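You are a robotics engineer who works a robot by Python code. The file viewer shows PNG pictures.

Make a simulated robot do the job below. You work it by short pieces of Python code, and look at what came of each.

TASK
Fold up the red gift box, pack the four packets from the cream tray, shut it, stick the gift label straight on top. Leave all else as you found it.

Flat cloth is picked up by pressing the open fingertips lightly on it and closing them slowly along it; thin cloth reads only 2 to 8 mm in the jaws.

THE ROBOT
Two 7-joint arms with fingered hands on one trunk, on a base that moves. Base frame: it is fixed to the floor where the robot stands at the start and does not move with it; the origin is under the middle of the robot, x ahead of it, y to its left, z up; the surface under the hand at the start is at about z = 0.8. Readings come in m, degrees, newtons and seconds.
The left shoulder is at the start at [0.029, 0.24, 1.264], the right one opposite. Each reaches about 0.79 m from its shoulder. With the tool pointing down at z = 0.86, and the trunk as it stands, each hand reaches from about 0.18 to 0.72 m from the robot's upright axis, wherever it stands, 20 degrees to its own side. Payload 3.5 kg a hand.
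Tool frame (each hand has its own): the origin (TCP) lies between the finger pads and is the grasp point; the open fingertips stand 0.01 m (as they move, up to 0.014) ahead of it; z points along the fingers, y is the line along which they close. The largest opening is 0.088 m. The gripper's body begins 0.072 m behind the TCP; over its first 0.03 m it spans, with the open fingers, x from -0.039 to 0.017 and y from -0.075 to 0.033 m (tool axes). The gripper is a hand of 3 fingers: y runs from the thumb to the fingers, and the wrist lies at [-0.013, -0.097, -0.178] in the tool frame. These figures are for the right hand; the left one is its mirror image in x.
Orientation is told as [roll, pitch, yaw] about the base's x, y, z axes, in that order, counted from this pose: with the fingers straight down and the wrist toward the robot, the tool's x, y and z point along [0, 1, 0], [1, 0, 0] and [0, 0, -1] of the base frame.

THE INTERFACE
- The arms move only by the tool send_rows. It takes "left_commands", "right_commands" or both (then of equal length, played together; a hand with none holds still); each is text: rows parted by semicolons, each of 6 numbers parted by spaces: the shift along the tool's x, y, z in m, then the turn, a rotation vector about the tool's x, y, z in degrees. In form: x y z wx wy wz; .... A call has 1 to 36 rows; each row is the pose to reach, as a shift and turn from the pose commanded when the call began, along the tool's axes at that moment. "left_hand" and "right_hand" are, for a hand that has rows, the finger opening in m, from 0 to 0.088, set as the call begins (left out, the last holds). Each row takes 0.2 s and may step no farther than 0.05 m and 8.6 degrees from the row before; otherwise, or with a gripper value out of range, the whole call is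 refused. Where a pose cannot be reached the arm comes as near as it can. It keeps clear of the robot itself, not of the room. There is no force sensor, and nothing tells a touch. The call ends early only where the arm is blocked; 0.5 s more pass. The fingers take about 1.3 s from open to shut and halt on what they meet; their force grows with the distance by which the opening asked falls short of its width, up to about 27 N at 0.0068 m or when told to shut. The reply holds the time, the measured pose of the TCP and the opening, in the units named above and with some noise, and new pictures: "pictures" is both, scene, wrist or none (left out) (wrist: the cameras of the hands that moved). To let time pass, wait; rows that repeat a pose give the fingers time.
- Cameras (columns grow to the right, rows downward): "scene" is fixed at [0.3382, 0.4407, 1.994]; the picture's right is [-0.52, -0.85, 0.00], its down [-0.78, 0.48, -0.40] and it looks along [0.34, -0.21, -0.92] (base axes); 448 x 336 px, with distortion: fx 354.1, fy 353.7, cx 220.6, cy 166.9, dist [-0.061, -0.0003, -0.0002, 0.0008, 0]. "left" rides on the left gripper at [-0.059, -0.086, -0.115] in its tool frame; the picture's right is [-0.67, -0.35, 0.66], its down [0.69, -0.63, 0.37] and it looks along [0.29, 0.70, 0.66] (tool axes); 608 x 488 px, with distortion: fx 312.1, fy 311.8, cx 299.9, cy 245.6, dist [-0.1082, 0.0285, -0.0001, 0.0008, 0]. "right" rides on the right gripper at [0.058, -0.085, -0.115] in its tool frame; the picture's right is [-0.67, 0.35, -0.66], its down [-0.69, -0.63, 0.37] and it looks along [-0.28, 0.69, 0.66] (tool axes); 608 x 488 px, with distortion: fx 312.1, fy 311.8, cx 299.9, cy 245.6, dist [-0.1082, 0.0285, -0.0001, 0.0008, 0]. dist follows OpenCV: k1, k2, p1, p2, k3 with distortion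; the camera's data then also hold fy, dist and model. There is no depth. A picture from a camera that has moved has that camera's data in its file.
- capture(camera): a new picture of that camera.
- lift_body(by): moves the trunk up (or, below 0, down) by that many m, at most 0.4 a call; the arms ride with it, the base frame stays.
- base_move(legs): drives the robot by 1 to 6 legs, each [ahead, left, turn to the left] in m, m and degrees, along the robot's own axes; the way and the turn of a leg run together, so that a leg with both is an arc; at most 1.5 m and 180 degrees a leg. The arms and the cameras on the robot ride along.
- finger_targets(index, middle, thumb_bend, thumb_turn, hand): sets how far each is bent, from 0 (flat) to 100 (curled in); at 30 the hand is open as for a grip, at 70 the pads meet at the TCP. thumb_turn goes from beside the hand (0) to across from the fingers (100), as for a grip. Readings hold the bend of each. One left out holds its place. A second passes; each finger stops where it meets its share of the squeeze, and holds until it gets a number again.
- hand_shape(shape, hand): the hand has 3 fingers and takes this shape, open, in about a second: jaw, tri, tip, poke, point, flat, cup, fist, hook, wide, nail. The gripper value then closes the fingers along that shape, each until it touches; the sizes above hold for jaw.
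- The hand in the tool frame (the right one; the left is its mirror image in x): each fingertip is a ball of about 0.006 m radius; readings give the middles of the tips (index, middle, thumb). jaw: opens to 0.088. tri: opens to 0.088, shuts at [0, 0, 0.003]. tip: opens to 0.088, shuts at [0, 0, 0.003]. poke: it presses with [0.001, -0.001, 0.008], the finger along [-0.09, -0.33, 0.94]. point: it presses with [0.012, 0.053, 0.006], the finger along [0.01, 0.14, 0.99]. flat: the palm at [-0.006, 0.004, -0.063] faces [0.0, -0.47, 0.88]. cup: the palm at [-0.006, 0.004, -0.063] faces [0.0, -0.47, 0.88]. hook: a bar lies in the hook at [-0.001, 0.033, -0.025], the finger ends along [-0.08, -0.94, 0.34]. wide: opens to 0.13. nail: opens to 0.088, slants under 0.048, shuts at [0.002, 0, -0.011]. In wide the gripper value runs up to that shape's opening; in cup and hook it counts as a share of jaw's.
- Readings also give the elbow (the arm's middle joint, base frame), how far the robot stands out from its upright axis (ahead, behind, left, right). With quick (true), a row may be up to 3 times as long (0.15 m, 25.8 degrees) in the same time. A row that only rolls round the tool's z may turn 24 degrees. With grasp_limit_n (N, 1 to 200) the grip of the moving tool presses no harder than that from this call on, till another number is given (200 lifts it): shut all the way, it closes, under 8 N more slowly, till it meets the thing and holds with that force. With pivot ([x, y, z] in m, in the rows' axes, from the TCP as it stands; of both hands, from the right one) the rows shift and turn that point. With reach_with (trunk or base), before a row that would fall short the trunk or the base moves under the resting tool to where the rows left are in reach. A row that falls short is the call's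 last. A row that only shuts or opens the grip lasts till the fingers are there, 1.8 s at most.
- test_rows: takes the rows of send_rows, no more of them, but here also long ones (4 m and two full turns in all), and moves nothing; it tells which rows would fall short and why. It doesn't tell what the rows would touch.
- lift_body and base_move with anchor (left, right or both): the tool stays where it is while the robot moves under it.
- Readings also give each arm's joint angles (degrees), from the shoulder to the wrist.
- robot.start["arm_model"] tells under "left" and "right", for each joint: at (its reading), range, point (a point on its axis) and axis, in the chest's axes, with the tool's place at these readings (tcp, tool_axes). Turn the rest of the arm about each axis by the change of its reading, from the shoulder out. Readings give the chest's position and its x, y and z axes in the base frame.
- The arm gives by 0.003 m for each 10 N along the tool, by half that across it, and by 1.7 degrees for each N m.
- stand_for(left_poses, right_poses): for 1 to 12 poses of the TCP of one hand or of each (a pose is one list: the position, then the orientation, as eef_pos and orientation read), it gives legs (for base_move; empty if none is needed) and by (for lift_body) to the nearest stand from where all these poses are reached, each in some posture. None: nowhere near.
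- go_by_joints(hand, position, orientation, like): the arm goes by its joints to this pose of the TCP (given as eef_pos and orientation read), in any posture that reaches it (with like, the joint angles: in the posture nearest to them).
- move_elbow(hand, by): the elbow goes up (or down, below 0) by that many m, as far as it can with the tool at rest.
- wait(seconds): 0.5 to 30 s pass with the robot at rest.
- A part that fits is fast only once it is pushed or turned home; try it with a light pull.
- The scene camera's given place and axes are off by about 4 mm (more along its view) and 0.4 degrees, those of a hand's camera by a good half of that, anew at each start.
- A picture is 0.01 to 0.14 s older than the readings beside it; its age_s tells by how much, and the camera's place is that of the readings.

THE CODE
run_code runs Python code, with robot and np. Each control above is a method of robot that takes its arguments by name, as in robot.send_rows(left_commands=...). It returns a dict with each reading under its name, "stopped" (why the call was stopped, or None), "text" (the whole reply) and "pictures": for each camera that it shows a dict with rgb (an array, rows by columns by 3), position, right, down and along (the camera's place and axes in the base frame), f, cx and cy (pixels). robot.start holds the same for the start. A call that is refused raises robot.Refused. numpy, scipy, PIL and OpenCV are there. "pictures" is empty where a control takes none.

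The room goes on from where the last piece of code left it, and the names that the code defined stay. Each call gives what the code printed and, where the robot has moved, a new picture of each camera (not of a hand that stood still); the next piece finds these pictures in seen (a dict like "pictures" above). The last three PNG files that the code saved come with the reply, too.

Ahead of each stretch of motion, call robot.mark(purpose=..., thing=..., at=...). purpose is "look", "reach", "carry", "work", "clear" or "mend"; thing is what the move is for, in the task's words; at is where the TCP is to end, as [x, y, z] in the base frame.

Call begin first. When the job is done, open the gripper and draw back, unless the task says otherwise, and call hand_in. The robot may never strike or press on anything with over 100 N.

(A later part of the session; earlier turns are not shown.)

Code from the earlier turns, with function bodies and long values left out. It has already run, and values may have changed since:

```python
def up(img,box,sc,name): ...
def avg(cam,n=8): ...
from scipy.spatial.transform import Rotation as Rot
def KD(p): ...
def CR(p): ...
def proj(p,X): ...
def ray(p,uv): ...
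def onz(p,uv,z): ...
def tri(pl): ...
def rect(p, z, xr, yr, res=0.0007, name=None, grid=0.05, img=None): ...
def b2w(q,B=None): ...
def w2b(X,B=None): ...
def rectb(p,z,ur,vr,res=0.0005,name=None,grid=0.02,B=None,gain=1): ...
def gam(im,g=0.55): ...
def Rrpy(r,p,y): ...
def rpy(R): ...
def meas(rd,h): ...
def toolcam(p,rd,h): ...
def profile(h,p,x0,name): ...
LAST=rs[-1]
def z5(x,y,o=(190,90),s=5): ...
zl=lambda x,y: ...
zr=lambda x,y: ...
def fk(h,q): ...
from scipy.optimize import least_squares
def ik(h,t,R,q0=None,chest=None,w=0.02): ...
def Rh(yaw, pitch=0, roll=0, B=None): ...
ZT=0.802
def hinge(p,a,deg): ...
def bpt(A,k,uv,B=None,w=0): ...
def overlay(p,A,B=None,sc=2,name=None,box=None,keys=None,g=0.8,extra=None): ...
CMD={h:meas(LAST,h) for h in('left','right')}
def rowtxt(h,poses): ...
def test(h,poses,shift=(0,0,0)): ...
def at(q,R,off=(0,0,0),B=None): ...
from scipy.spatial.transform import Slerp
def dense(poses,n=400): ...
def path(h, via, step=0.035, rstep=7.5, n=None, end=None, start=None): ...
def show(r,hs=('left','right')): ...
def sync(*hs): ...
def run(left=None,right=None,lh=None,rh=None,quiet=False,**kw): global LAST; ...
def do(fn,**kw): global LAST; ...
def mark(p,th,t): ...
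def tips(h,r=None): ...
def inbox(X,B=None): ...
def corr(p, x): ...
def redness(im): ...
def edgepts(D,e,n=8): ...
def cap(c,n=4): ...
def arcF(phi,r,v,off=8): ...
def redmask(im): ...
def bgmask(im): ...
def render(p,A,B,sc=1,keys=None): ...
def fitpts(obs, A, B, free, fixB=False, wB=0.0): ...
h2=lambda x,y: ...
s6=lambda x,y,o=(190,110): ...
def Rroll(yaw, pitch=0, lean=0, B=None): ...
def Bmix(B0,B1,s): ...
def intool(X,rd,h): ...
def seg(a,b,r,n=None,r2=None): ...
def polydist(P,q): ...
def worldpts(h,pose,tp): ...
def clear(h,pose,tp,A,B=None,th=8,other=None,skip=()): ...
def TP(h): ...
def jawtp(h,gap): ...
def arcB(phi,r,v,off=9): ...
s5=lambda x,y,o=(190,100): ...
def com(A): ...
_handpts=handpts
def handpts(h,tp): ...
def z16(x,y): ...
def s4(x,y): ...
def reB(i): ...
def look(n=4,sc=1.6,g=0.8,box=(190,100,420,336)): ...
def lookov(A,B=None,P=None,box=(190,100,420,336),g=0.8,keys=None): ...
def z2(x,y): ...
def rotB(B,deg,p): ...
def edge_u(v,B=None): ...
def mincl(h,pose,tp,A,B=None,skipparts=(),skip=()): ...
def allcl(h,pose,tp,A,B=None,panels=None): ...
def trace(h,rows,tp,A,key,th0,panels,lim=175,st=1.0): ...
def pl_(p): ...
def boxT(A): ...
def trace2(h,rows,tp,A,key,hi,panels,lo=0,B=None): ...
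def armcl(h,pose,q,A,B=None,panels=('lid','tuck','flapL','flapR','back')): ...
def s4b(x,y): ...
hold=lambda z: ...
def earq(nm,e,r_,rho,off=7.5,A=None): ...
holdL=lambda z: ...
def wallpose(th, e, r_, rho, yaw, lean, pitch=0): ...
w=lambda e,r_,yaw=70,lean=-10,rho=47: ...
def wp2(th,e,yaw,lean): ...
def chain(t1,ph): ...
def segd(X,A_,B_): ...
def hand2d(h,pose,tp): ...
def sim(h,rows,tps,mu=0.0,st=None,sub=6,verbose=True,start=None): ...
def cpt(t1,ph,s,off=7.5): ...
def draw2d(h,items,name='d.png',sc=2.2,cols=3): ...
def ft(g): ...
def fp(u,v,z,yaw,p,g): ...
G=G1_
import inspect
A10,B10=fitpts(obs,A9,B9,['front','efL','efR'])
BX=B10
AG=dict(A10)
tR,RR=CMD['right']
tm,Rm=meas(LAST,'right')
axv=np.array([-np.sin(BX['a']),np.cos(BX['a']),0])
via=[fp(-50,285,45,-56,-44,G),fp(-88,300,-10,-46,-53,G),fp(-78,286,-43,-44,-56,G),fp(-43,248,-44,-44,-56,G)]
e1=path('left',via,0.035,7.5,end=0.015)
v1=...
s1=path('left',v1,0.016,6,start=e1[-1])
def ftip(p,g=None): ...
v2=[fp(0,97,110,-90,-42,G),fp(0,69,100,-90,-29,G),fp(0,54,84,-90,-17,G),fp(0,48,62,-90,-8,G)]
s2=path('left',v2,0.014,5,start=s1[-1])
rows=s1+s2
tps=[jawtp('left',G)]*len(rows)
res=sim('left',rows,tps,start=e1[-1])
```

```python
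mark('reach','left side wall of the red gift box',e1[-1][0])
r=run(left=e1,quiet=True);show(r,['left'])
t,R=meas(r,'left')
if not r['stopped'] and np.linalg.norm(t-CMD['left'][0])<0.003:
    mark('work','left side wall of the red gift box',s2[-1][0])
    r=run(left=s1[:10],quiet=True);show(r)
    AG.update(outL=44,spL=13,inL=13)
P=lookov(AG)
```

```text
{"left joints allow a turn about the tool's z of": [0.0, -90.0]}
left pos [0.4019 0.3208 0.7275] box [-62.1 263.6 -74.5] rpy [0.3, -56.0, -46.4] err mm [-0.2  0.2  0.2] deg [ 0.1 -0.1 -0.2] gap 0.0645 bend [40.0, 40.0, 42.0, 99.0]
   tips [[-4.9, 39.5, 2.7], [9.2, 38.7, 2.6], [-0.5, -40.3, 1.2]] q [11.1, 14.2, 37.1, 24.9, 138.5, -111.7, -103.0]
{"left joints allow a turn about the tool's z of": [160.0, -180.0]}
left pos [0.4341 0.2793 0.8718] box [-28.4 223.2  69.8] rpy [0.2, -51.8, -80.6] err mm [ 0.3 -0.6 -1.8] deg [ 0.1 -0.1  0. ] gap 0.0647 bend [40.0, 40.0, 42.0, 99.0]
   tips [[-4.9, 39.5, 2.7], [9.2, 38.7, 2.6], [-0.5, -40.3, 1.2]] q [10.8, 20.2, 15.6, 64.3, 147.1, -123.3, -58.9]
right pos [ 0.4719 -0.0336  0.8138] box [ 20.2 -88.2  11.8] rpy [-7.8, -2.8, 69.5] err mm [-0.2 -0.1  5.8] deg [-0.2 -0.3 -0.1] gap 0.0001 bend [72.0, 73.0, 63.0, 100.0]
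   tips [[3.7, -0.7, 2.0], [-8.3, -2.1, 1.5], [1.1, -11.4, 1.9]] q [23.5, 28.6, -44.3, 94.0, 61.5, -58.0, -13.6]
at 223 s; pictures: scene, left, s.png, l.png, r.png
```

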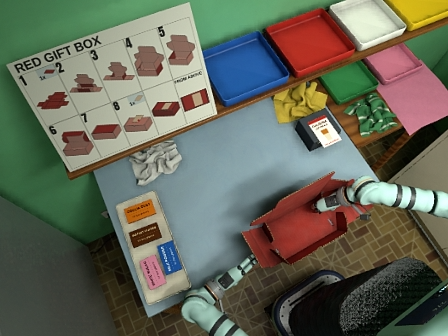

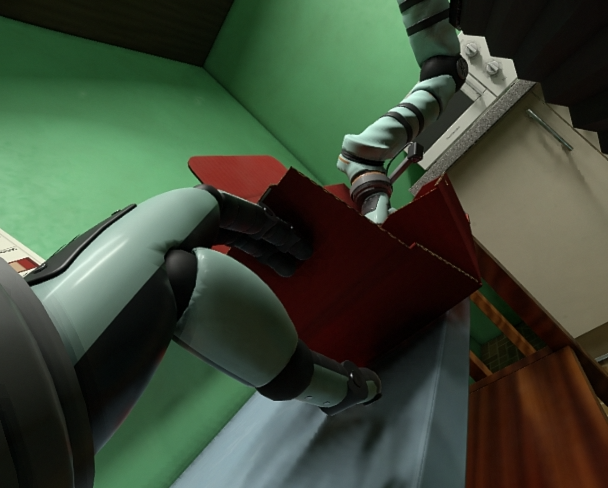

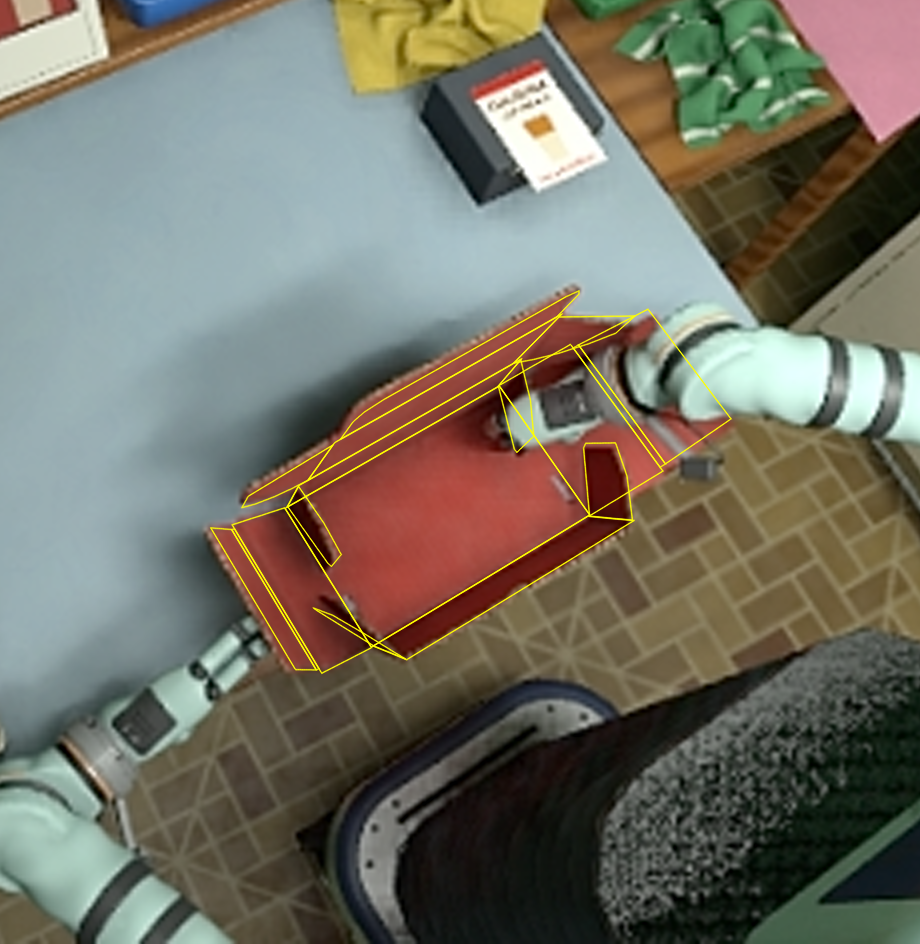

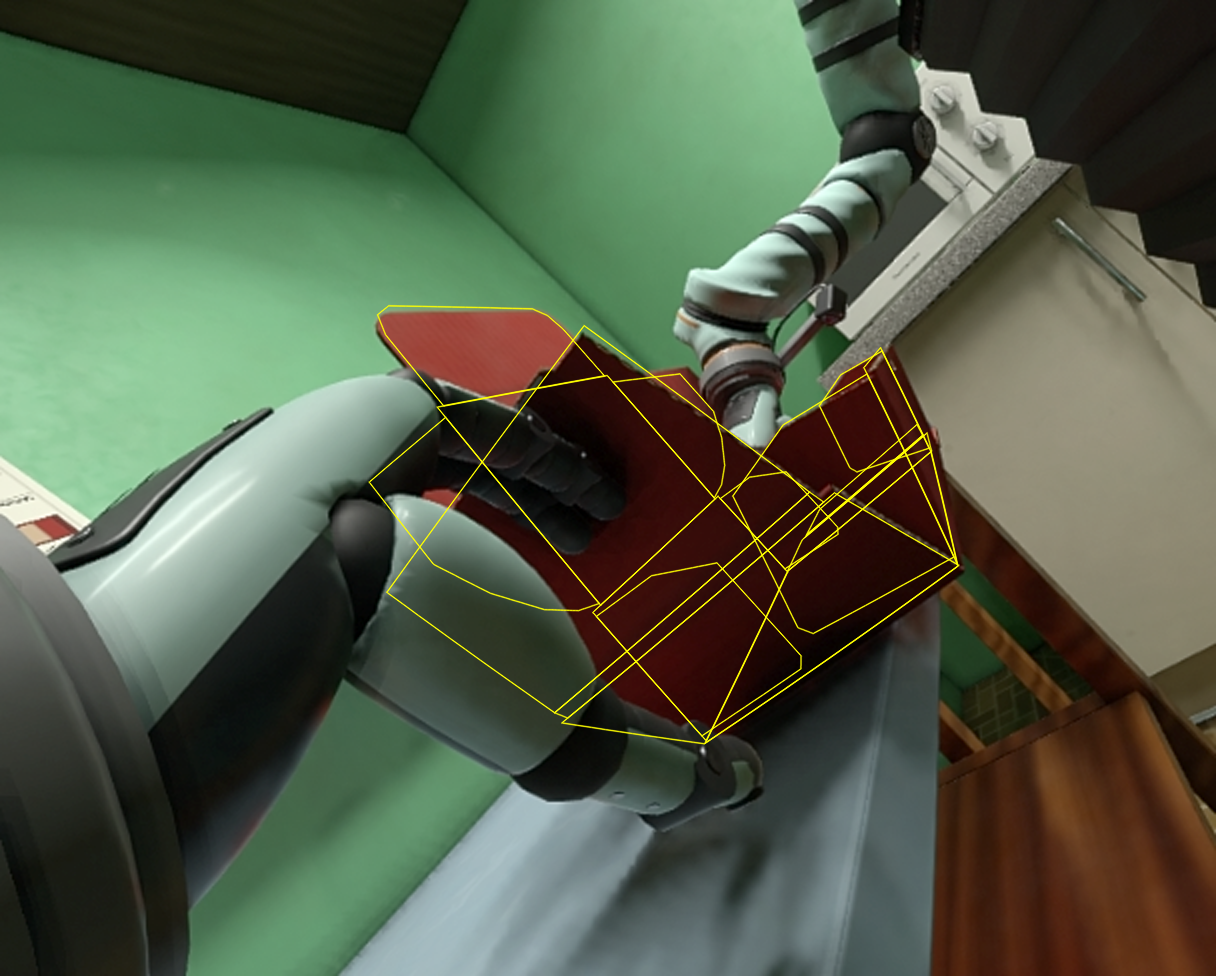

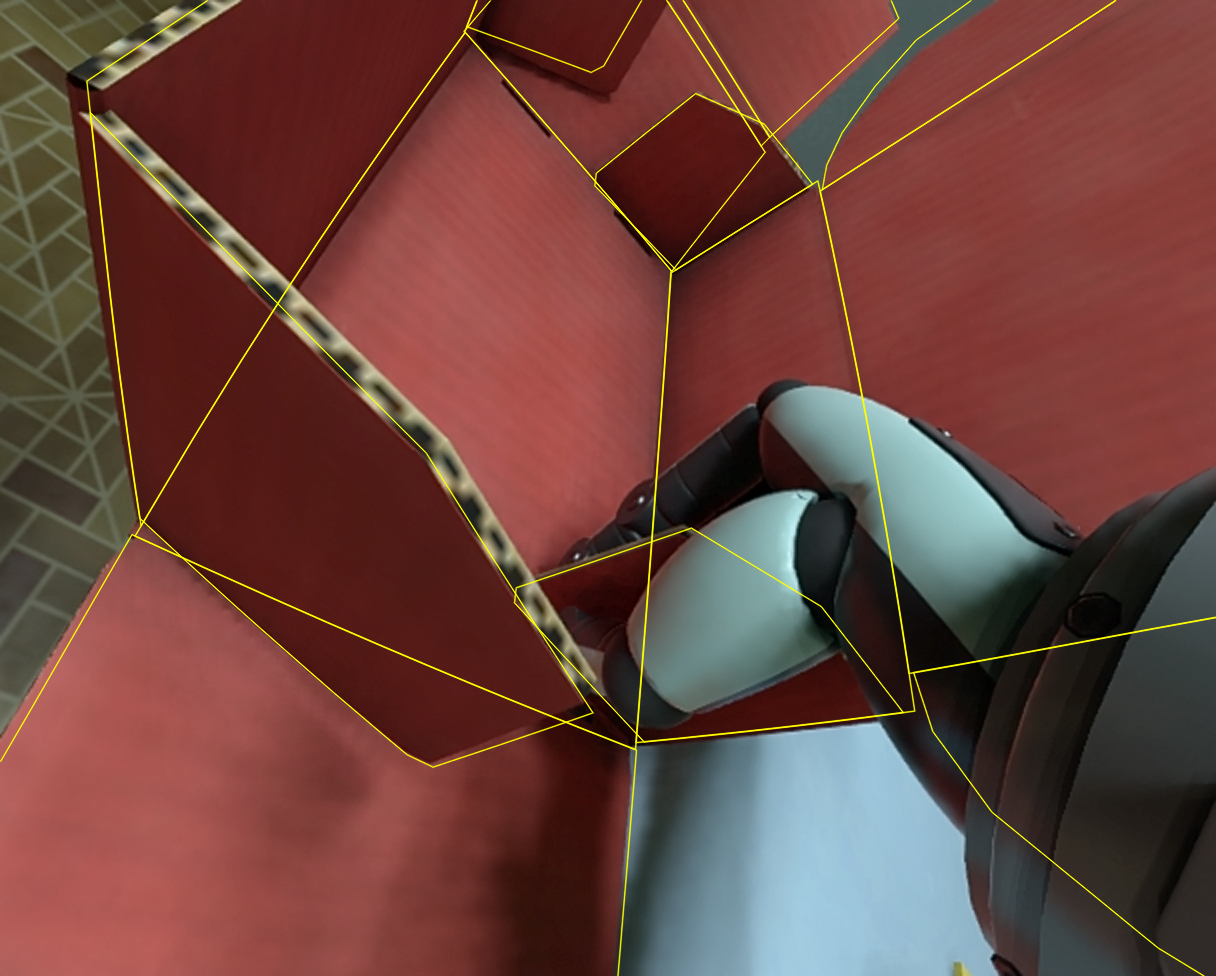

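```python
r=run(left=s1[10:13],quiet=True);show(r)
AG.update(outL=54,spL=24.5,inL=24.5,front=69,efL=76)
P=lookov(AG)
```

```text
{"left joints allow a turn about the tool's z of": [40.0, -180.0]}
left pos [0.4482 0.2409 0.8923] box [-13.  185.3  90.3] rpy [-0.2, -49.6, -89.0] err mm [ 1.   0.9 -0.7] deg [ 0.2  0.1 -0.3] gap 0.0647 bend [41.0, 40.0, 42.0, 99.0]
   tips [[-5.2, 38.0, 3.9], [9.2, 38.7, 2.6], [-0.5, -40.3, 1.2]] q [15.8, 20.3, 9.0, 65.9, 146.8, -124.5, -54.1]
right pos [ 0.472  -0.0336  0.8138] box [ 20.3 -88.2  11.8] rpy [-7.8, -2.8, 69.5] err mm [-0.1 -0.1  5.8] deg [-0.2 -0.3 -0.1] gap 0.0001 bend [72.0, 73.0, 63.0, 100.0]
   tips [[3.7, -0.7, 2.0], [-8.3, -2.1, 1.5], [1.1, -11.4, 1.9]] q [23.5, 28.6, -44.3, 94.0, 61.5, -58.0, -13.6]
at 225 s; pictures: scene, left, s.png, l.png, r.png
```

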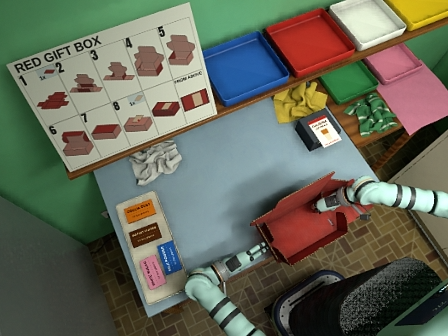

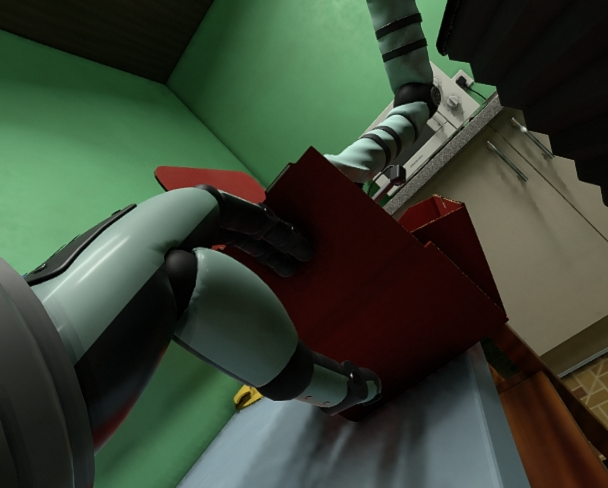

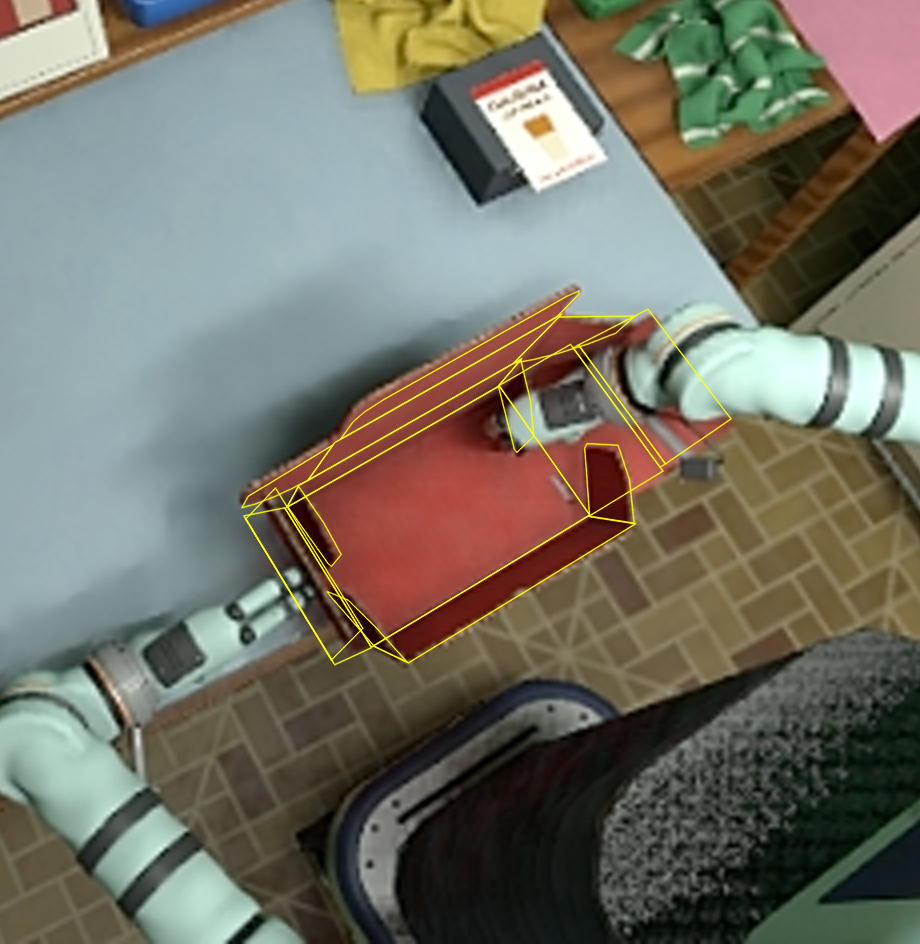

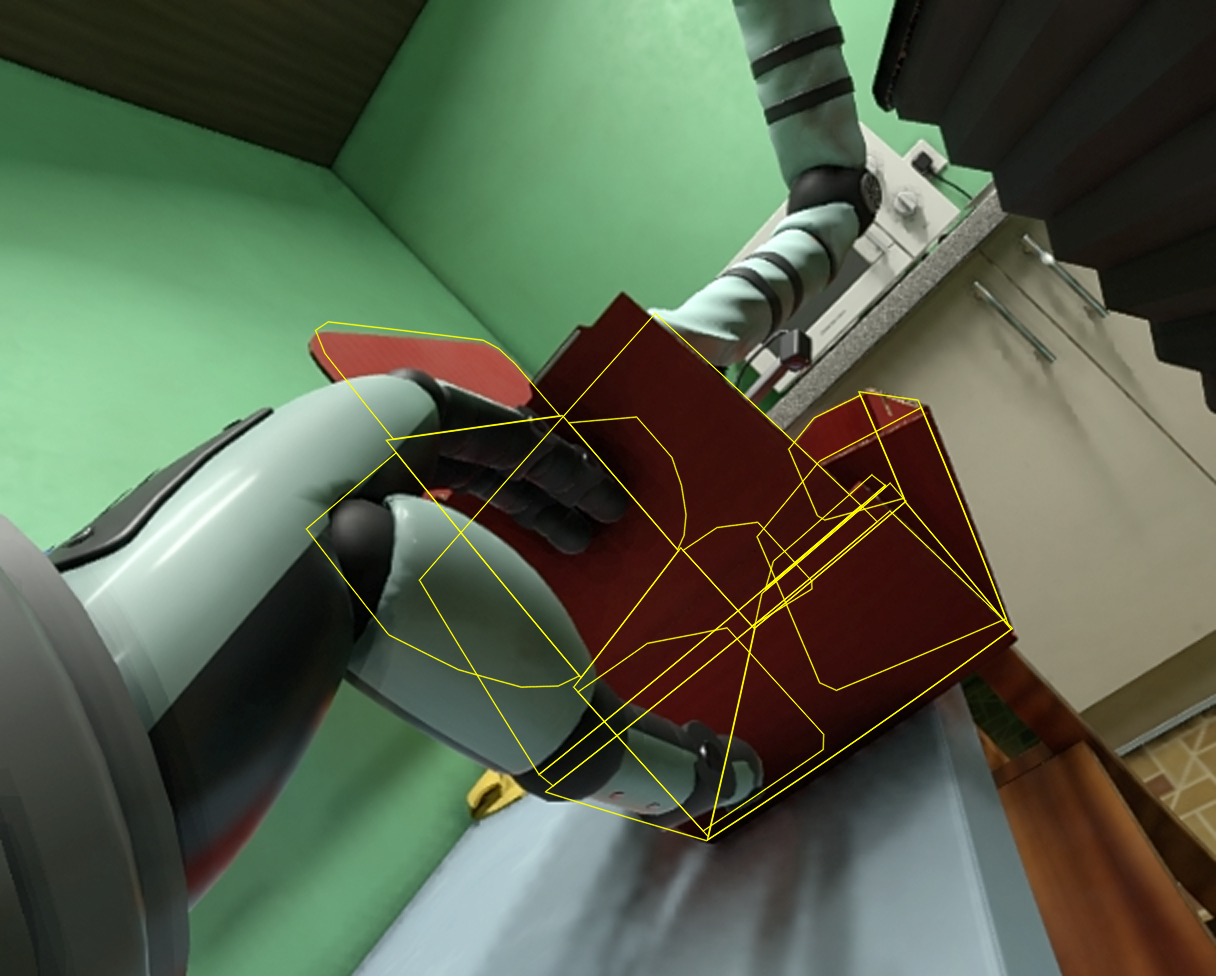

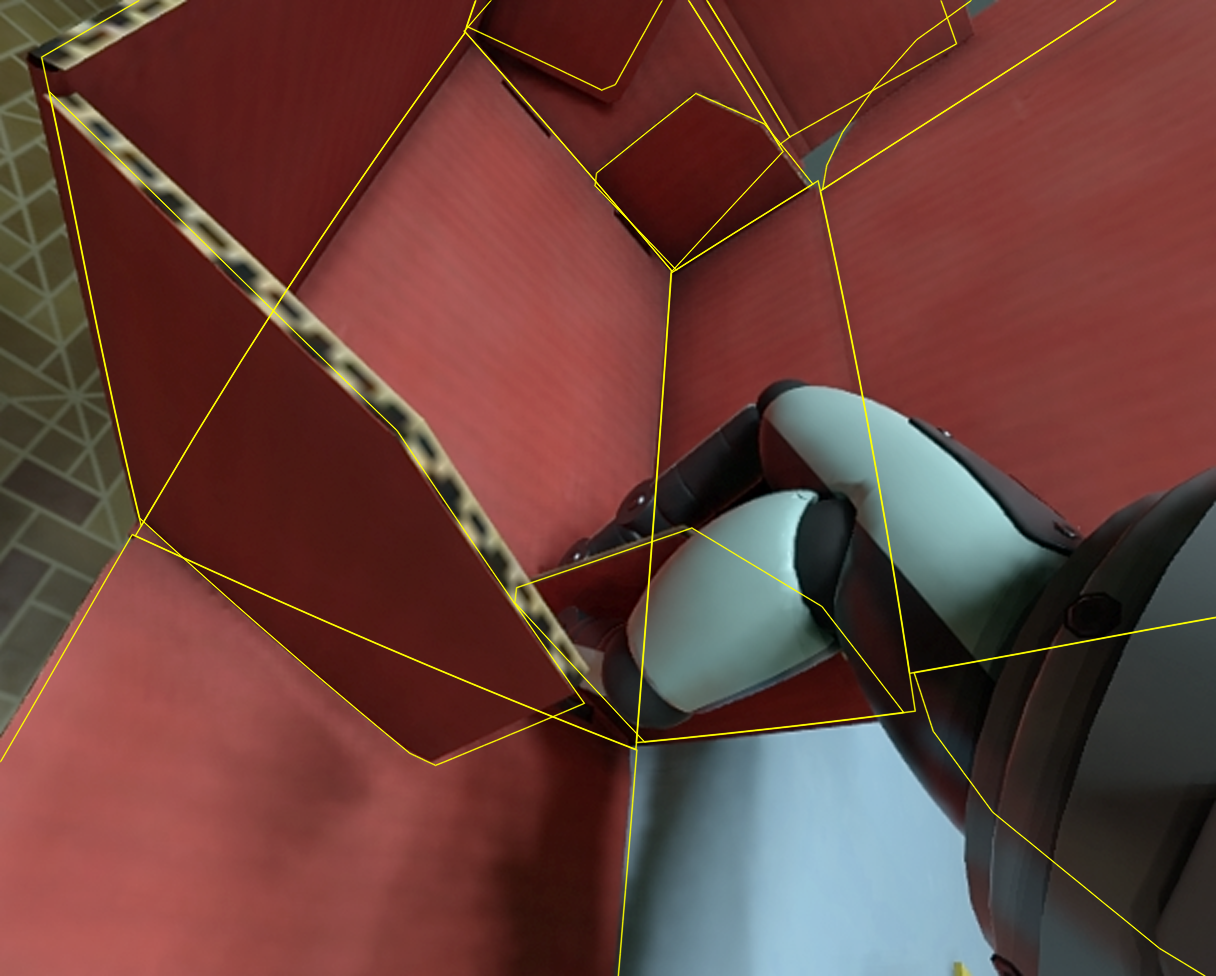

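```python
def fitside(obs,A,B,side='L',free=(),fixB=True):
    # spine and inner hinge share their bend
    def mk(x):
        AA=dict(A);AA['out'+side]=x[0];AA['sp'+side]=x[1]/2;AA['in'+side]=x[1]/2
        for k,d in zip(free,x[2:]): AA[k]=d
        return AA
    def f(x):
        AA=mk(x);o=[]
        for ob in obs:
            p,px,k,uv=ob[:4];w=ob[4] if len(ob)>4 else 0
            X=bpt(AA,k,uv,B,w);d=ray(p,px)[0];e=X[0]-p['position'];o+=list((e-d*(e@d))*1000)
        return np.array(o)
    s=least_squares(f,[A['out'+side],A['sp'+side]+A['in'+side]]+[A.get(k,0) for k in free],loss='soft_l1',f_scale=1.5)
    print(s.x.round(1),np.linalg.norm(s.fun.reshape(-1,3),axis=1).round(1));return mk(s.x)
obs=[(P['left'],z2(623,293),'inL',(-60.5,275),-1.2),(P['left'],z2(863,480),'outL',(-68,192),-1.2),(P['left'],z2(1015,637),'outL',(-68,112.5),-1.2),(P['right'],z2(972,35),'inL',(60.5,275),1.2)]
AG=fitside(obs,AG,BX)
print(inbox(bpt(AG,'inL',[(60.5,275),(64,198)])))
up(gam(P['right']['rgb'],0.7),(330,0,560,140),5,'r.png')
up(P['scene']['rgb'],(230,195,310,275),10,'s.png')
```

```text
[ 88.9 -26.5] [ 1.4 12.5  2.4  4.1]
[[ 60.5 151.1 153.5]
 [ 64.  115.5  85.3]]
at 225 s; pictures: r.png, s.png
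```

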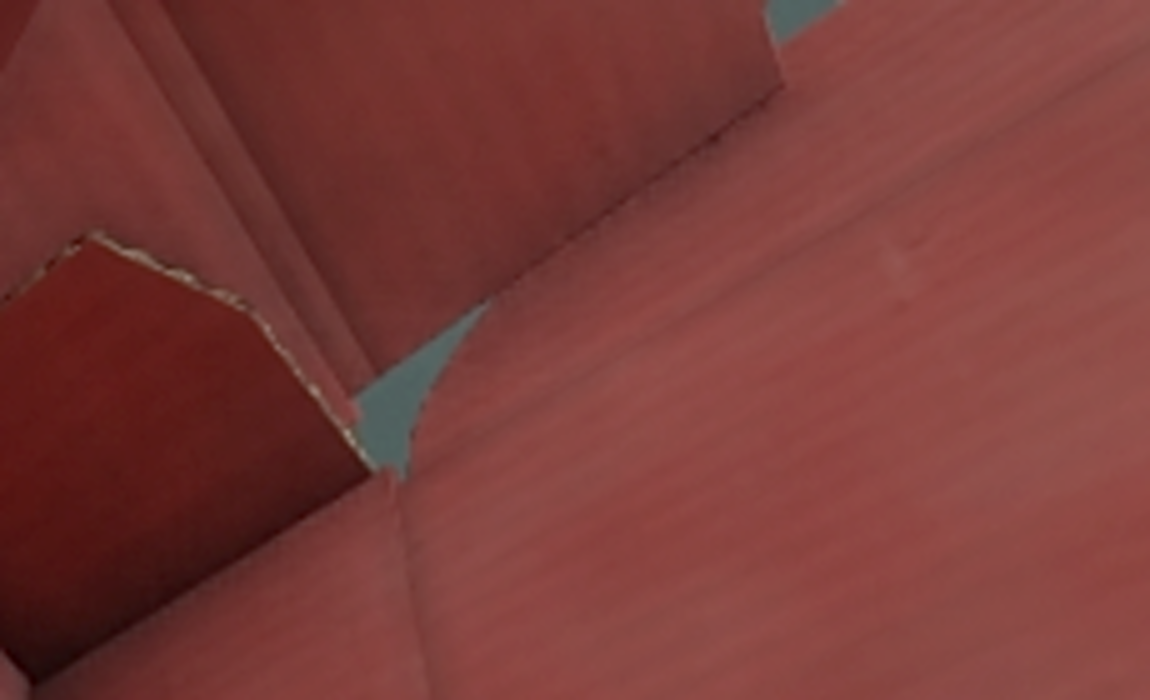

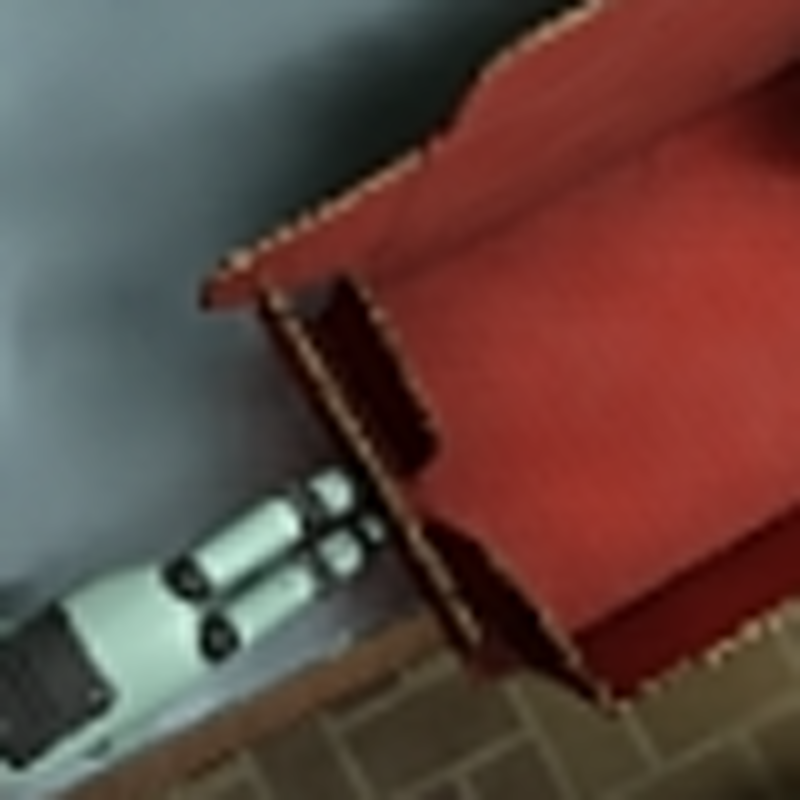

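```python
AG.update(outL=62,spL=14,inL=14)
obs=[(P['left'],z2(623,293),'inL',(-60.5,275),-1.2),(P['left'],z2(863,480),'outL',(-68,192),-1.2),(P['left'],z2(1015,637),'outL',(-68,112.5),-1.2),(P['right'],z2(972,35),'inL',(60.5,275),1.2),
     (P['right'],np.array([330+375/5,372/5]),'inL',(64,198),1.2),(P['scene'],np.array([230+47.5,195+67.5]),'outL',(-68,192))]
AG=fitside(obs,AG,BX)
print(inbox(bpt(AG,'inL',[(60.5,275),(64,198)])))
print(inbox(tips('left')))
P=lookov(AG,P=P,keys=['outL','spL','inL','efL','base'])
import dis
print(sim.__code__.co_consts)
```

```text
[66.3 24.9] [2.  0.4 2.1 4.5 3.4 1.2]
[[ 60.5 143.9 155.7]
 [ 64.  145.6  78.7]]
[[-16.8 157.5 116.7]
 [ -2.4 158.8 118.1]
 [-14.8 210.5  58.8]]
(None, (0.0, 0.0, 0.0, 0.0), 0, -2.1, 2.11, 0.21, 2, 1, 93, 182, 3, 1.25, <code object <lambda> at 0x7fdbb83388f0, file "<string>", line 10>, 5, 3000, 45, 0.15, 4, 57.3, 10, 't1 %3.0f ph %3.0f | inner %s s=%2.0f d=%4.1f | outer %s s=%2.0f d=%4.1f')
at 225 s; pictures: s.png, l.png, r.png
```

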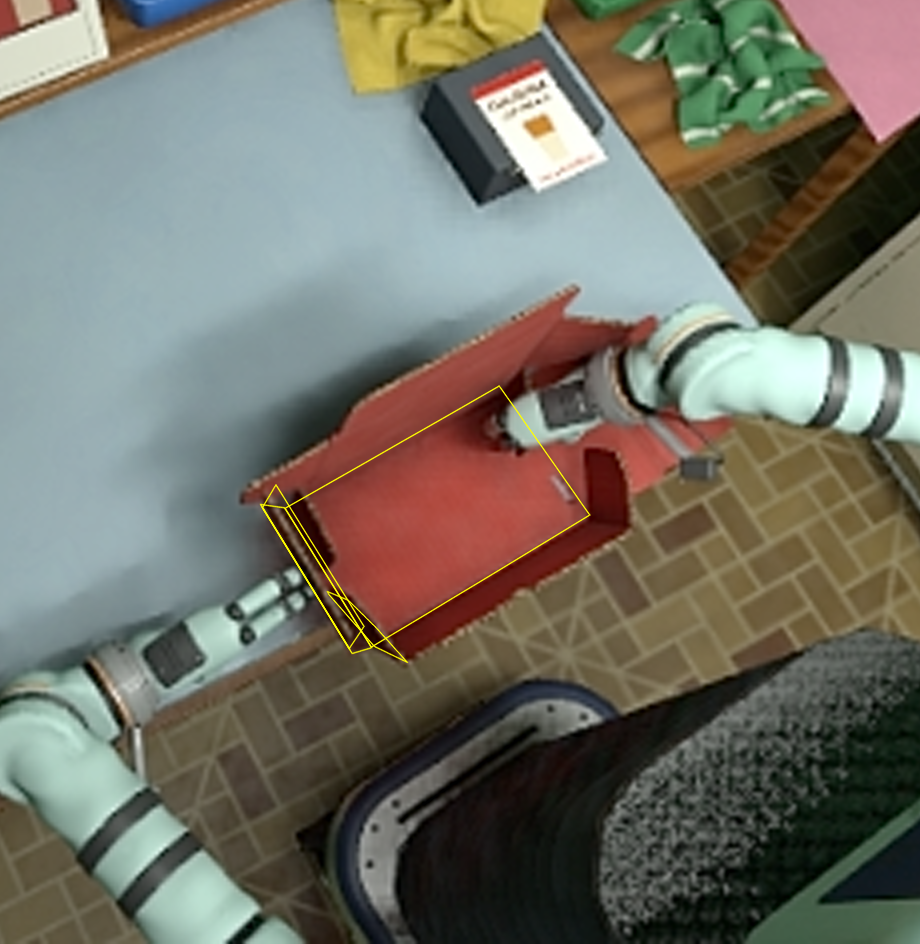

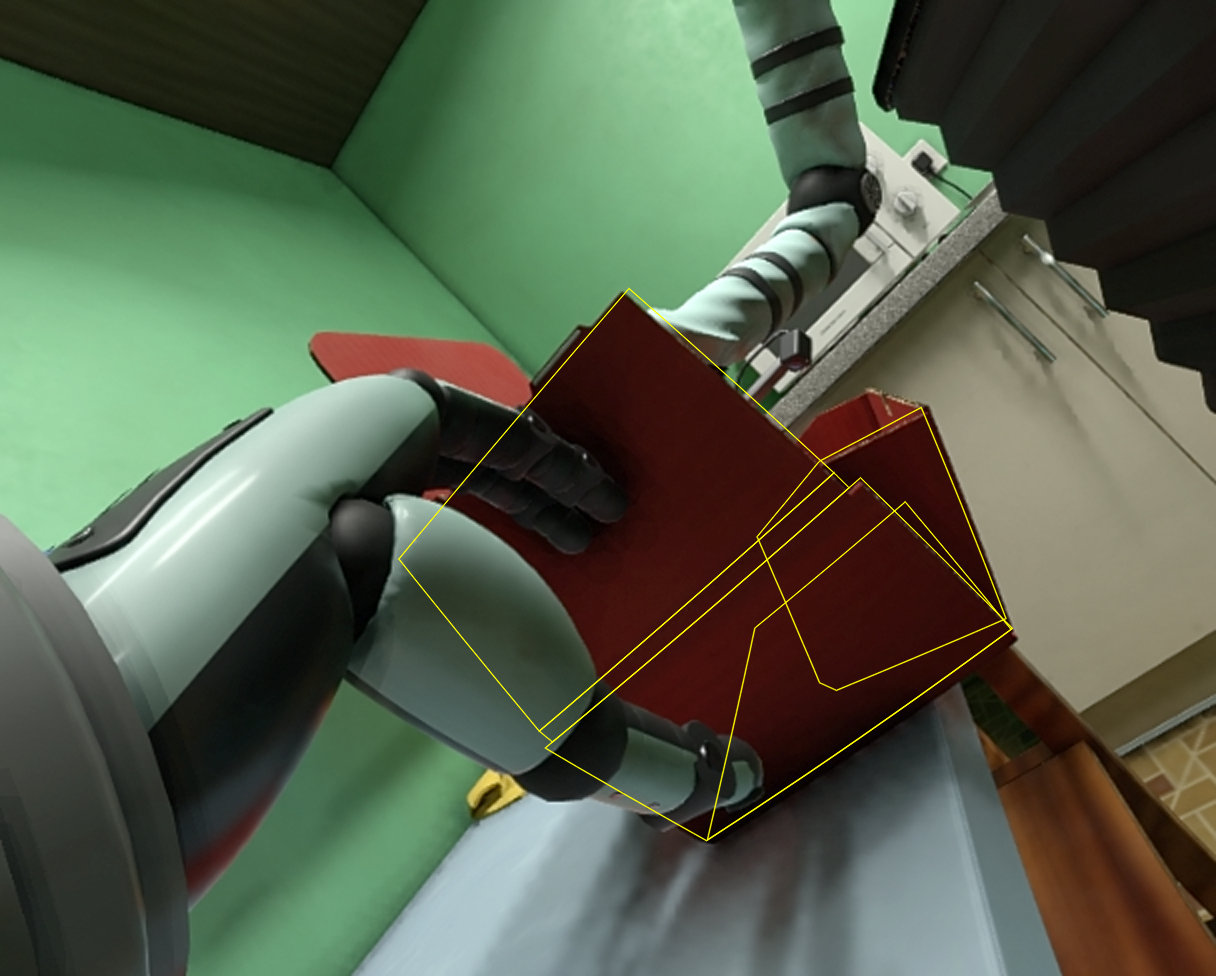

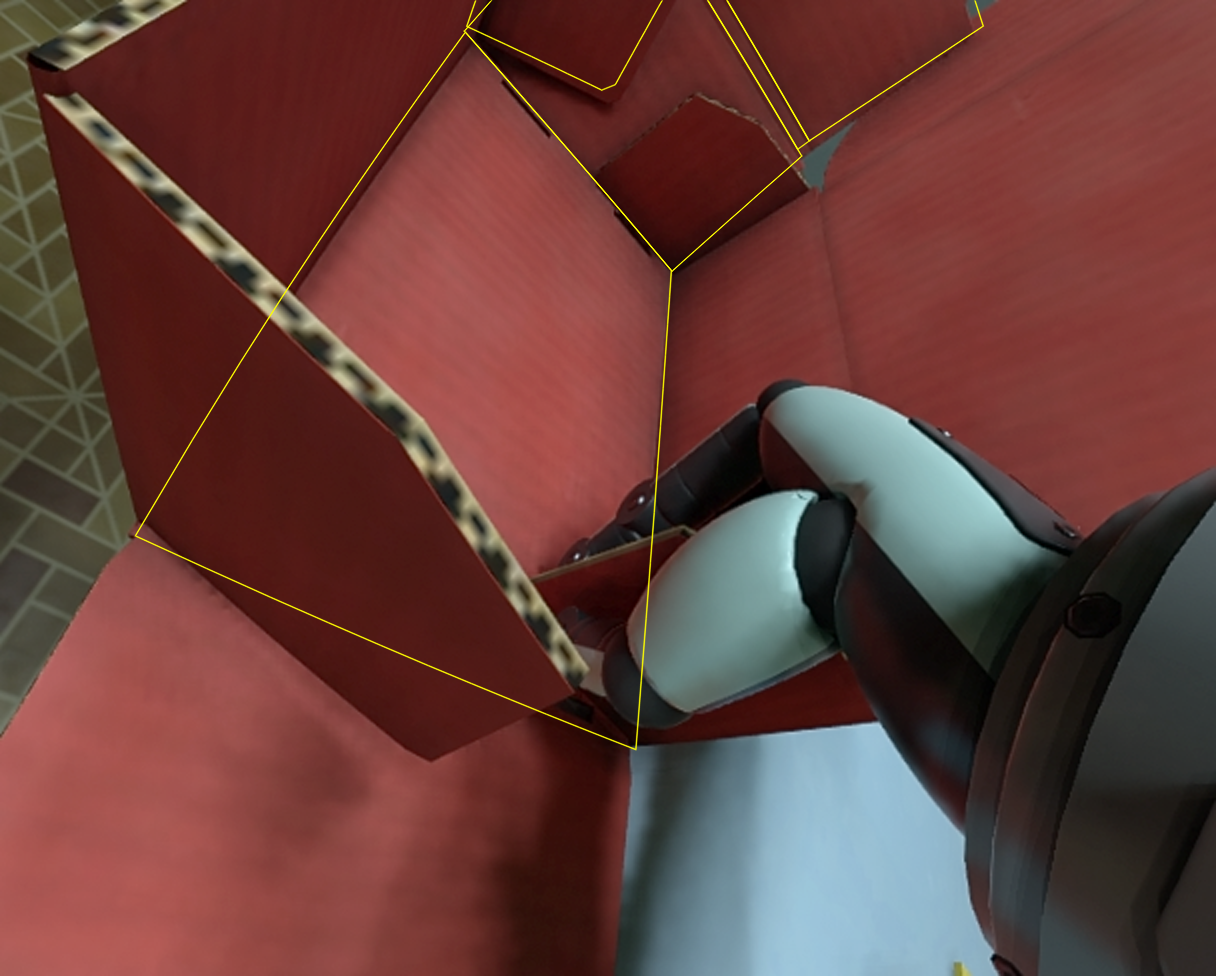

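```python
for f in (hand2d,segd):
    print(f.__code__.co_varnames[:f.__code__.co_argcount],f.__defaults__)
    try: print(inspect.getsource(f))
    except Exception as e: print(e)
hp=handpts('left',jawtp('left',G))
for k,v in hp.items(): print(k,v.shape,v[[0,len(v)//2,-1]].round(1).tolist())
print(hp['index'].round(1));print(hp['thumb'].round(1))
```

```text
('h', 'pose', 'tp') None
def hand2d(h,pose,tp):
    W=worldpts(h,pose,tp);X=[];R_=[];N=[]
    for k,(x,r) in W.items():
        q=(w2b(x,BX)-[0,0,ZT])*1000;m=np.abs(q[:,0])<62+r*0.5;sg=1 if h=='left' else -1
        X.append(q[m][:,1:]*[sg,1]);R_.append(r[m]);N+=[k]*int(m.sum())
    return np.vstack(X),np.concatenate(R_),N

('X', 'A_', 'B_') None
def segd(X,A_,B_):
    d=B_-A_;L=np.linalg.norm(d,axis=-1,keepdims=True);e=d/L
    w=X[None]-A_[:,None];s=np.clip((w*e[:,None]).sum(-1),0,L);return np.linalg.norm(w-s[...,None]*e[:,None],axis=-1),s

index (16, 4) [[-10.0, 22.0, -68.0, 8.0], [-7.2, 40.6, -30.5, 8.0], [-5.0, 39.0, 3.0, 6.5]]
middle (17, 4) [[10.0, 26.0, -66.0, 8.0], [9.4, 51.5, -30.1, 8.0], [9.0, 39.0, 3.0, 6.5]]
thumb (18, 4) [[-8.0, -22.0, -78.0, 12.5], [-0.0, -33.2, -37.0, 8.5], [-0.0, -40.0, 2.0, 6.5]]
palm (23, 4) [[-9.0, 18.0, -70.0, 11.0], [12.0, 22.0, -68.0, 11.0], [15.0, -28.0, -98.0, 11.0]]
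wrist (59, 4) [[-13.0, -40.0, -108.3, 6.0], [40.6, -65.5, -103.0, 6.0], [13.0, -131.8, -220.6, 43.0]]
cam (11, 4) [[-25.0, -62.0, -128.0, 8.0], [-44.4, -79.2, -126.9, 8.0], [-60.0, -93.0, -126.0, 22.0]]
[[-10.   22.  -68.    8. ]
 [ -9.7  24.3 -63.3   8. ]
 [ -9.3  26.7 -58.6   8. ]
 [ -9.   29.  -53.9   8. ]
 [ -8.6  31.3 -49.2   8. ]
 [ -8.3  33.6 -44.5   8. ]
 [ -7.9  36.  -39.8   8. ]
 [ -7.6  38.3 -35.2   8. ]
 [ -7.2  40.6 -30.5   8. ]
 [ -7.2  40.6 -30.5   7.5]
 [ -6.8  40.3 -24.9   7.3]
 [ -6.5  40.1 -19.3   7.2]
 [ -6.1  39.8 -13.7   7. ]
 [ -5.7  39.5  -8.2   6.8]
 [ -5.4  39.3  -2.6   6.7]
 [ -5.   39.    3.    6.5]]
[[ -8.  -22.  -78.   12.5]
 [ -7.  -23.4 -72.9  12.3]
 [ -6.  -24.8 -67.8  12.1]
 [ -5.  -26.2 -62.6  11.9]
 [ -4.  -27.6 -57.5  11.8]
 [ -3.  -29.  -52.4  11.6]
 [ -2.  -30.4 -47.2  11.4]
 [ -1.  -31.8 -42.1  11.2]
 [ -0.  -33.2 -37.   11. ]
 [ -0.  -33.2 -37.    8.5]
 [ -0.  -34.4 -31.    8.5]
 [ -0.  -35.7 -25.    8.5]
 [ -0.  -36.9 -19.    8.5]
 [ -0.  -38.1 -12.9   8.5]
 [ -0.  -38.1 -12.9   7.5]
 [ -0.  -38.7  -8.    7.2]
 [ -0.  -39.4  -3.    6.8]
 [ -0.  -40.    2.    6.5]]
at 225 s; pictures: none, as the robot has not moved
```

```python
from scipy.optimize import minimize
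def sim2(h,rows,tps,st,start,tp0=None,mu=0.6,sub=6,k=5.,M0=90.,kc=3.,stop=90.5,verbose=True):
    t1,ph=st[:2];m1,mp=(st[2:] if len(st)>2 else st[:2]);prev=start;ptp=tp0 if tp0 is not None else tps[0];out=[]
    def geo(x,X):
        P0,P1,P2,P3=[q[0] for q in chain(np.array([x[0]]),np.array([x[1]]))];res=[]
        for A_,B_ in((P0,P1),(P1,P2),(P2,P3)):
            d=B_-A_;L=np.linalg.norm(d);e=d/L;w=X-A_;s=np.clip(w@e,0,L);dv=w-s[:,None]*e;dist=np.linalg.norm(dv,axis=1)
            res.append((dist,s,dv,w@e))
        return res
    def Eh(th,old,mx):
        el=k*(th-mx/2)**2 if th<=mx else k*mx*mx/4+k*(th*th-mx*mx)/2
        return np.radians(1)*(el+M0*np.sqrt((th-old)**2+0.01))
    con=[];Xo=None
    for p,tp in zip(rows,tps):
        sl=Slerp([0,1],Rot.from_matrix([prev[1],p[1]]))
        for f in np.linspace(0,1,sub+1)[1:]:
            W=worldpts(h,(prev[0]+f*(p[0]-prev[0]),sl(f).as_matrix()),np.array(ptp)+f*(np.array(tp)-np.array(ptp)))
            ks=['index','middle','thumb','palm'];sg=1 if h=='left' else -1
            X=np.vstack([((w2b(W[q][0],BX)-[0,0,ZT])*1000)[:,1:]*[sg,1] for q in ks]);r=np.concatenate([W[q][1] for q in ks])+1.25+1.5;N=sum([[q]*len(W[q][1]) for q in ks],[])
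            grp=[np.array([n in g for n in N]) for g in(('index','middle'),('thumb',),('palm',))]
            if Xo is not None and len(Xo)!=len(X): con=[]
            def En(x):
                g=geo(x,X);e=Eh(x[0],t1,m1)+2*Eh(x[1]/2,ph/2,mp/2)+50*max(0,x[0]-stop)**2
                for j in(0,2):
                    for m in grp: e+=0.5*kc*max(0,(r-g[j][0])[m].max())**2
                for (j,i,s0,Fn) in con: e+=mu*Fn*np.sqrt((g[j][3][i]-s0)**2+0.05)
                return e
            s=minimize(En,[t1,ph],method='Nelder-Mead',options=dict(initial_simplex=[[t1,ph],[t1+1.5,ph],[t1,ph+2]],xatol=0.02,fatol=0.005))
            t1,ph=s.x;m1=max(m1,t1);mp=max(mp,ph);g=geo(s.x,X);con=[];Xo=X
            for j in(0,2):
                for m in grp:
                    pen=np.where(m,r-g[j][0],-9);i=pen.argmax()
                    if pen[i]>0: con.append((j,i,g[j][3][i],kc*pen[i]))
        prev=p;ptp=tp;out.append((p,tp,t1,ph))
        if verbose:
            F=sum([-g[j][2][i]/g[j][0][i]*Fn for j,i,_,Fn in con],np.zeros(2))
            print('t1 %3.0f ph %3.0f Fn(v,z) %5.1f %5.1f'%(t1,ph,*F),[(('out','','in')[j],N[i],round(s0),round(Fn,1)) for j,i,s0,Fn in con],'palm %.0f'%min((g[j][0]-r)[grp[2]].min() for j in range(3)),'thumb %.0f'%min((g[j][0]-r)[grp[1]].min() for j in range(3)))
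    return (t1,ph,m1,mp),out
tpG=jawtp('left',G)
st,_=sim2('left',s1[9:13],[tpG]*4,(44,20),s1[8])
print()
v2=[fp(-4,135,132,-90,-49,G),fp(0,108,134,-90,-45,G),fp(0,80,123,-90,-36,G),fp(0,58,103,-90,-24,G),fp(0,49,80,-90,-13,G),fp(0,50,58,-90,-6,G)]
s2=path('left',v2,0.014,5)
st2,o2=sim2('left',s2,[tpG]*len(s2),(64,25),CMD['left'])
```

```text
t1  46 ph  21 Fn(v,z)  -2.1   0.9 [('in', 'index', 45, np.float64(2.2))] palm 49 thumb 69
t1  52 ph  22 Fn(v,z)  -2.3   0.6 [('in', 'index', 46, np.float64(2.4))] palm 53 thumb 64
t1  57 ph  25 Fn(v,z)  -2.7   0.4 [('in', 'index', 46, np.float64(2.8))] palm 57 thumb 58
t1  59 ph  40 Fn(v,z)  -4.2  -0.6 [('in', 'index', 45, np.float64(4.3))] palm 64 thumb 46

t1  68 ph  29 Fn(v,z)  -2.8  -0.3 [('in', 'index', 47, np.float64(2.8))] palm 63 thumb 47
t1  71 ph  33 Fn(v,z)  -2.8  -0.7 [('in', 'index', 50, np.float64(2.9))] palm 65 thumb 40
t1  74 ph  38 Fn(v,z)  -2.8  -1.2 [('in', 'index', 52, np.float64(3.0))] palm 67 thumb 32
t1  78 ph  44 Fn(v,z)  -2.7  -1.7 [('in', 'middle', 54, np.float64(3.2))] palm 67 thumb 25
t1  81 ph  54 Fn(v,z)  -2.6  -2.6 [('in', 'index', 55, np.float64(3.7))] palm 67 thumb 17
t1  83 ph  64 Fn(v,z)  -2.2  -3.3 [('in', 'index', 56, np.float64(4.0))] palm 65 thumb 11
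t1  85 ph  72 Fn(v,z)  -1.7  -3.9 [('in', 'index', 57, np.float64(4.3))] palm 63 thumb 8
t1  86 ph  80 Fn(v,z)  -1.1  -4.3 [('in', 'index', 58, np.float64(4.5))] palm 60 thumb 5
t1  87 ph  88 Fn(v,z)  -0.4  -4.7 [('in', 'index', 59, np.float64(4.7))] palm 58 thumb 3
t1  87 ph  97 Fn(v,z)   0.4  -4.8 [('in', 'middle', 61, np.float64(4.8))] palm 55 thumb 1
t1  87 ph 108 Fn(v,z)   1.4  -5.0 [('in', 'middle', 63, np.float64(5.2))] palm 50 thumb 0
t1  87 ph 121 Fn(v,z)   1.9  -4.7 [('out', 'thumb', 79, np.float64(0.6)), ('in', 'middle', 65, np.float64(5.4))] palm 41 thumb -0
at 225 s; pictures: none, as the robot has not moved
```

```python
v2=[fp(-12,135,132,-90,-49,G),fp(-15,108,134,-90,-45,G),fp(-19,82,124,-90,-36,G),fp(-22,61,105,-90,-25,G)]
s2=path('left',v2,0.016,6)
st2,o2=sim2('left',s2,[tpG]*len(s2),(64,25),CMD['left'])
print(test('left',s2))
r=run(left=s2,quiet=True);show(r)
AG.update(outL=st2[0],spL=st2[1]/2,inL=st2[1]/2,efL=88)
P=lookov(AG)
```

```text
t1  68 ph  29 Fn(v,z)  -2.8  -0.4 [('in', 'index', 47, np.float64(2.8))] palm 64 thumb 46
t1  72 ph  34 Fn(v,z)  -2.8  -0.8 [('in', 'index', 51, np.float64(2.9))] palm 66 thumb 37
t1  76 ph  40 Fn(v,z)  -2.8  -1.4 [('in', 'middle', 53, np.float64(3.1))] palm 67 thumb 29
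t1  80 ph  49 Fn(v,z)  -2.7  -2.1 [('in', 'middle', 54, np.float64(3.4))] palm 67 thumb 21
t1  82 ph  60 Fn(v,z)  -2.4  -3.1 [('in', 'index', 55, np.float64(3.9))] palm 66 thumb 14
t1  84 ph  70 Fn(v,z)  -1.9  -3.8 [('in', 'index', 56, np.float64(4.2))] palm 63 thumb 9
t1  86 ph  81 Fn(v,z)  -1.1  -4.5 [('in', 'index', 57, np.float64(4.6))] palm 60 thumb 6
['every row is in reach']
{"left joints allow a turn about the tool's z of": [190.0, -80.0]}
left pos [0.4356 0.1531 0.893 ] box [-22.5  97.2  91. ] rpy [0.2, -24.9, -92.0] err mm [ 1.4 -0.5 -0.2] deg [ 0.1 -0.2  0.1] gap 0.0643 bend [40.0, 40.0, 42.0, 99.0]
   tips [[-5.3, 38.6, 2.8], [9.2, 38.7, 2.6], [-0.5, -40.3, 1.2]] q [12.7, 13.5, -1.0, 92.8, 113.3, -113.4, -40.2]
right pos [ 0.472  -0.0338  0.8141] box [ 20.3 -88.4  12.1] rpy [-7.9, -2.9, 69.5] err mm [-0.1 -0.3  6.1] deg [-0.1 -0.4 -0.1] gap 0.0001 bend [72.0, 73.0, 63.0, 100.0]
   tips [[3.7, -0.7, 2.0], [-8.3, -2.1, 1.5], [1.1, -11.4, 1.9]] q [23.6, 28.6, -44.3, 94.0, 61.6, -58.0, -13.6]
at 226 s; pictures: scene, left, s.png, l.png, r.png
```

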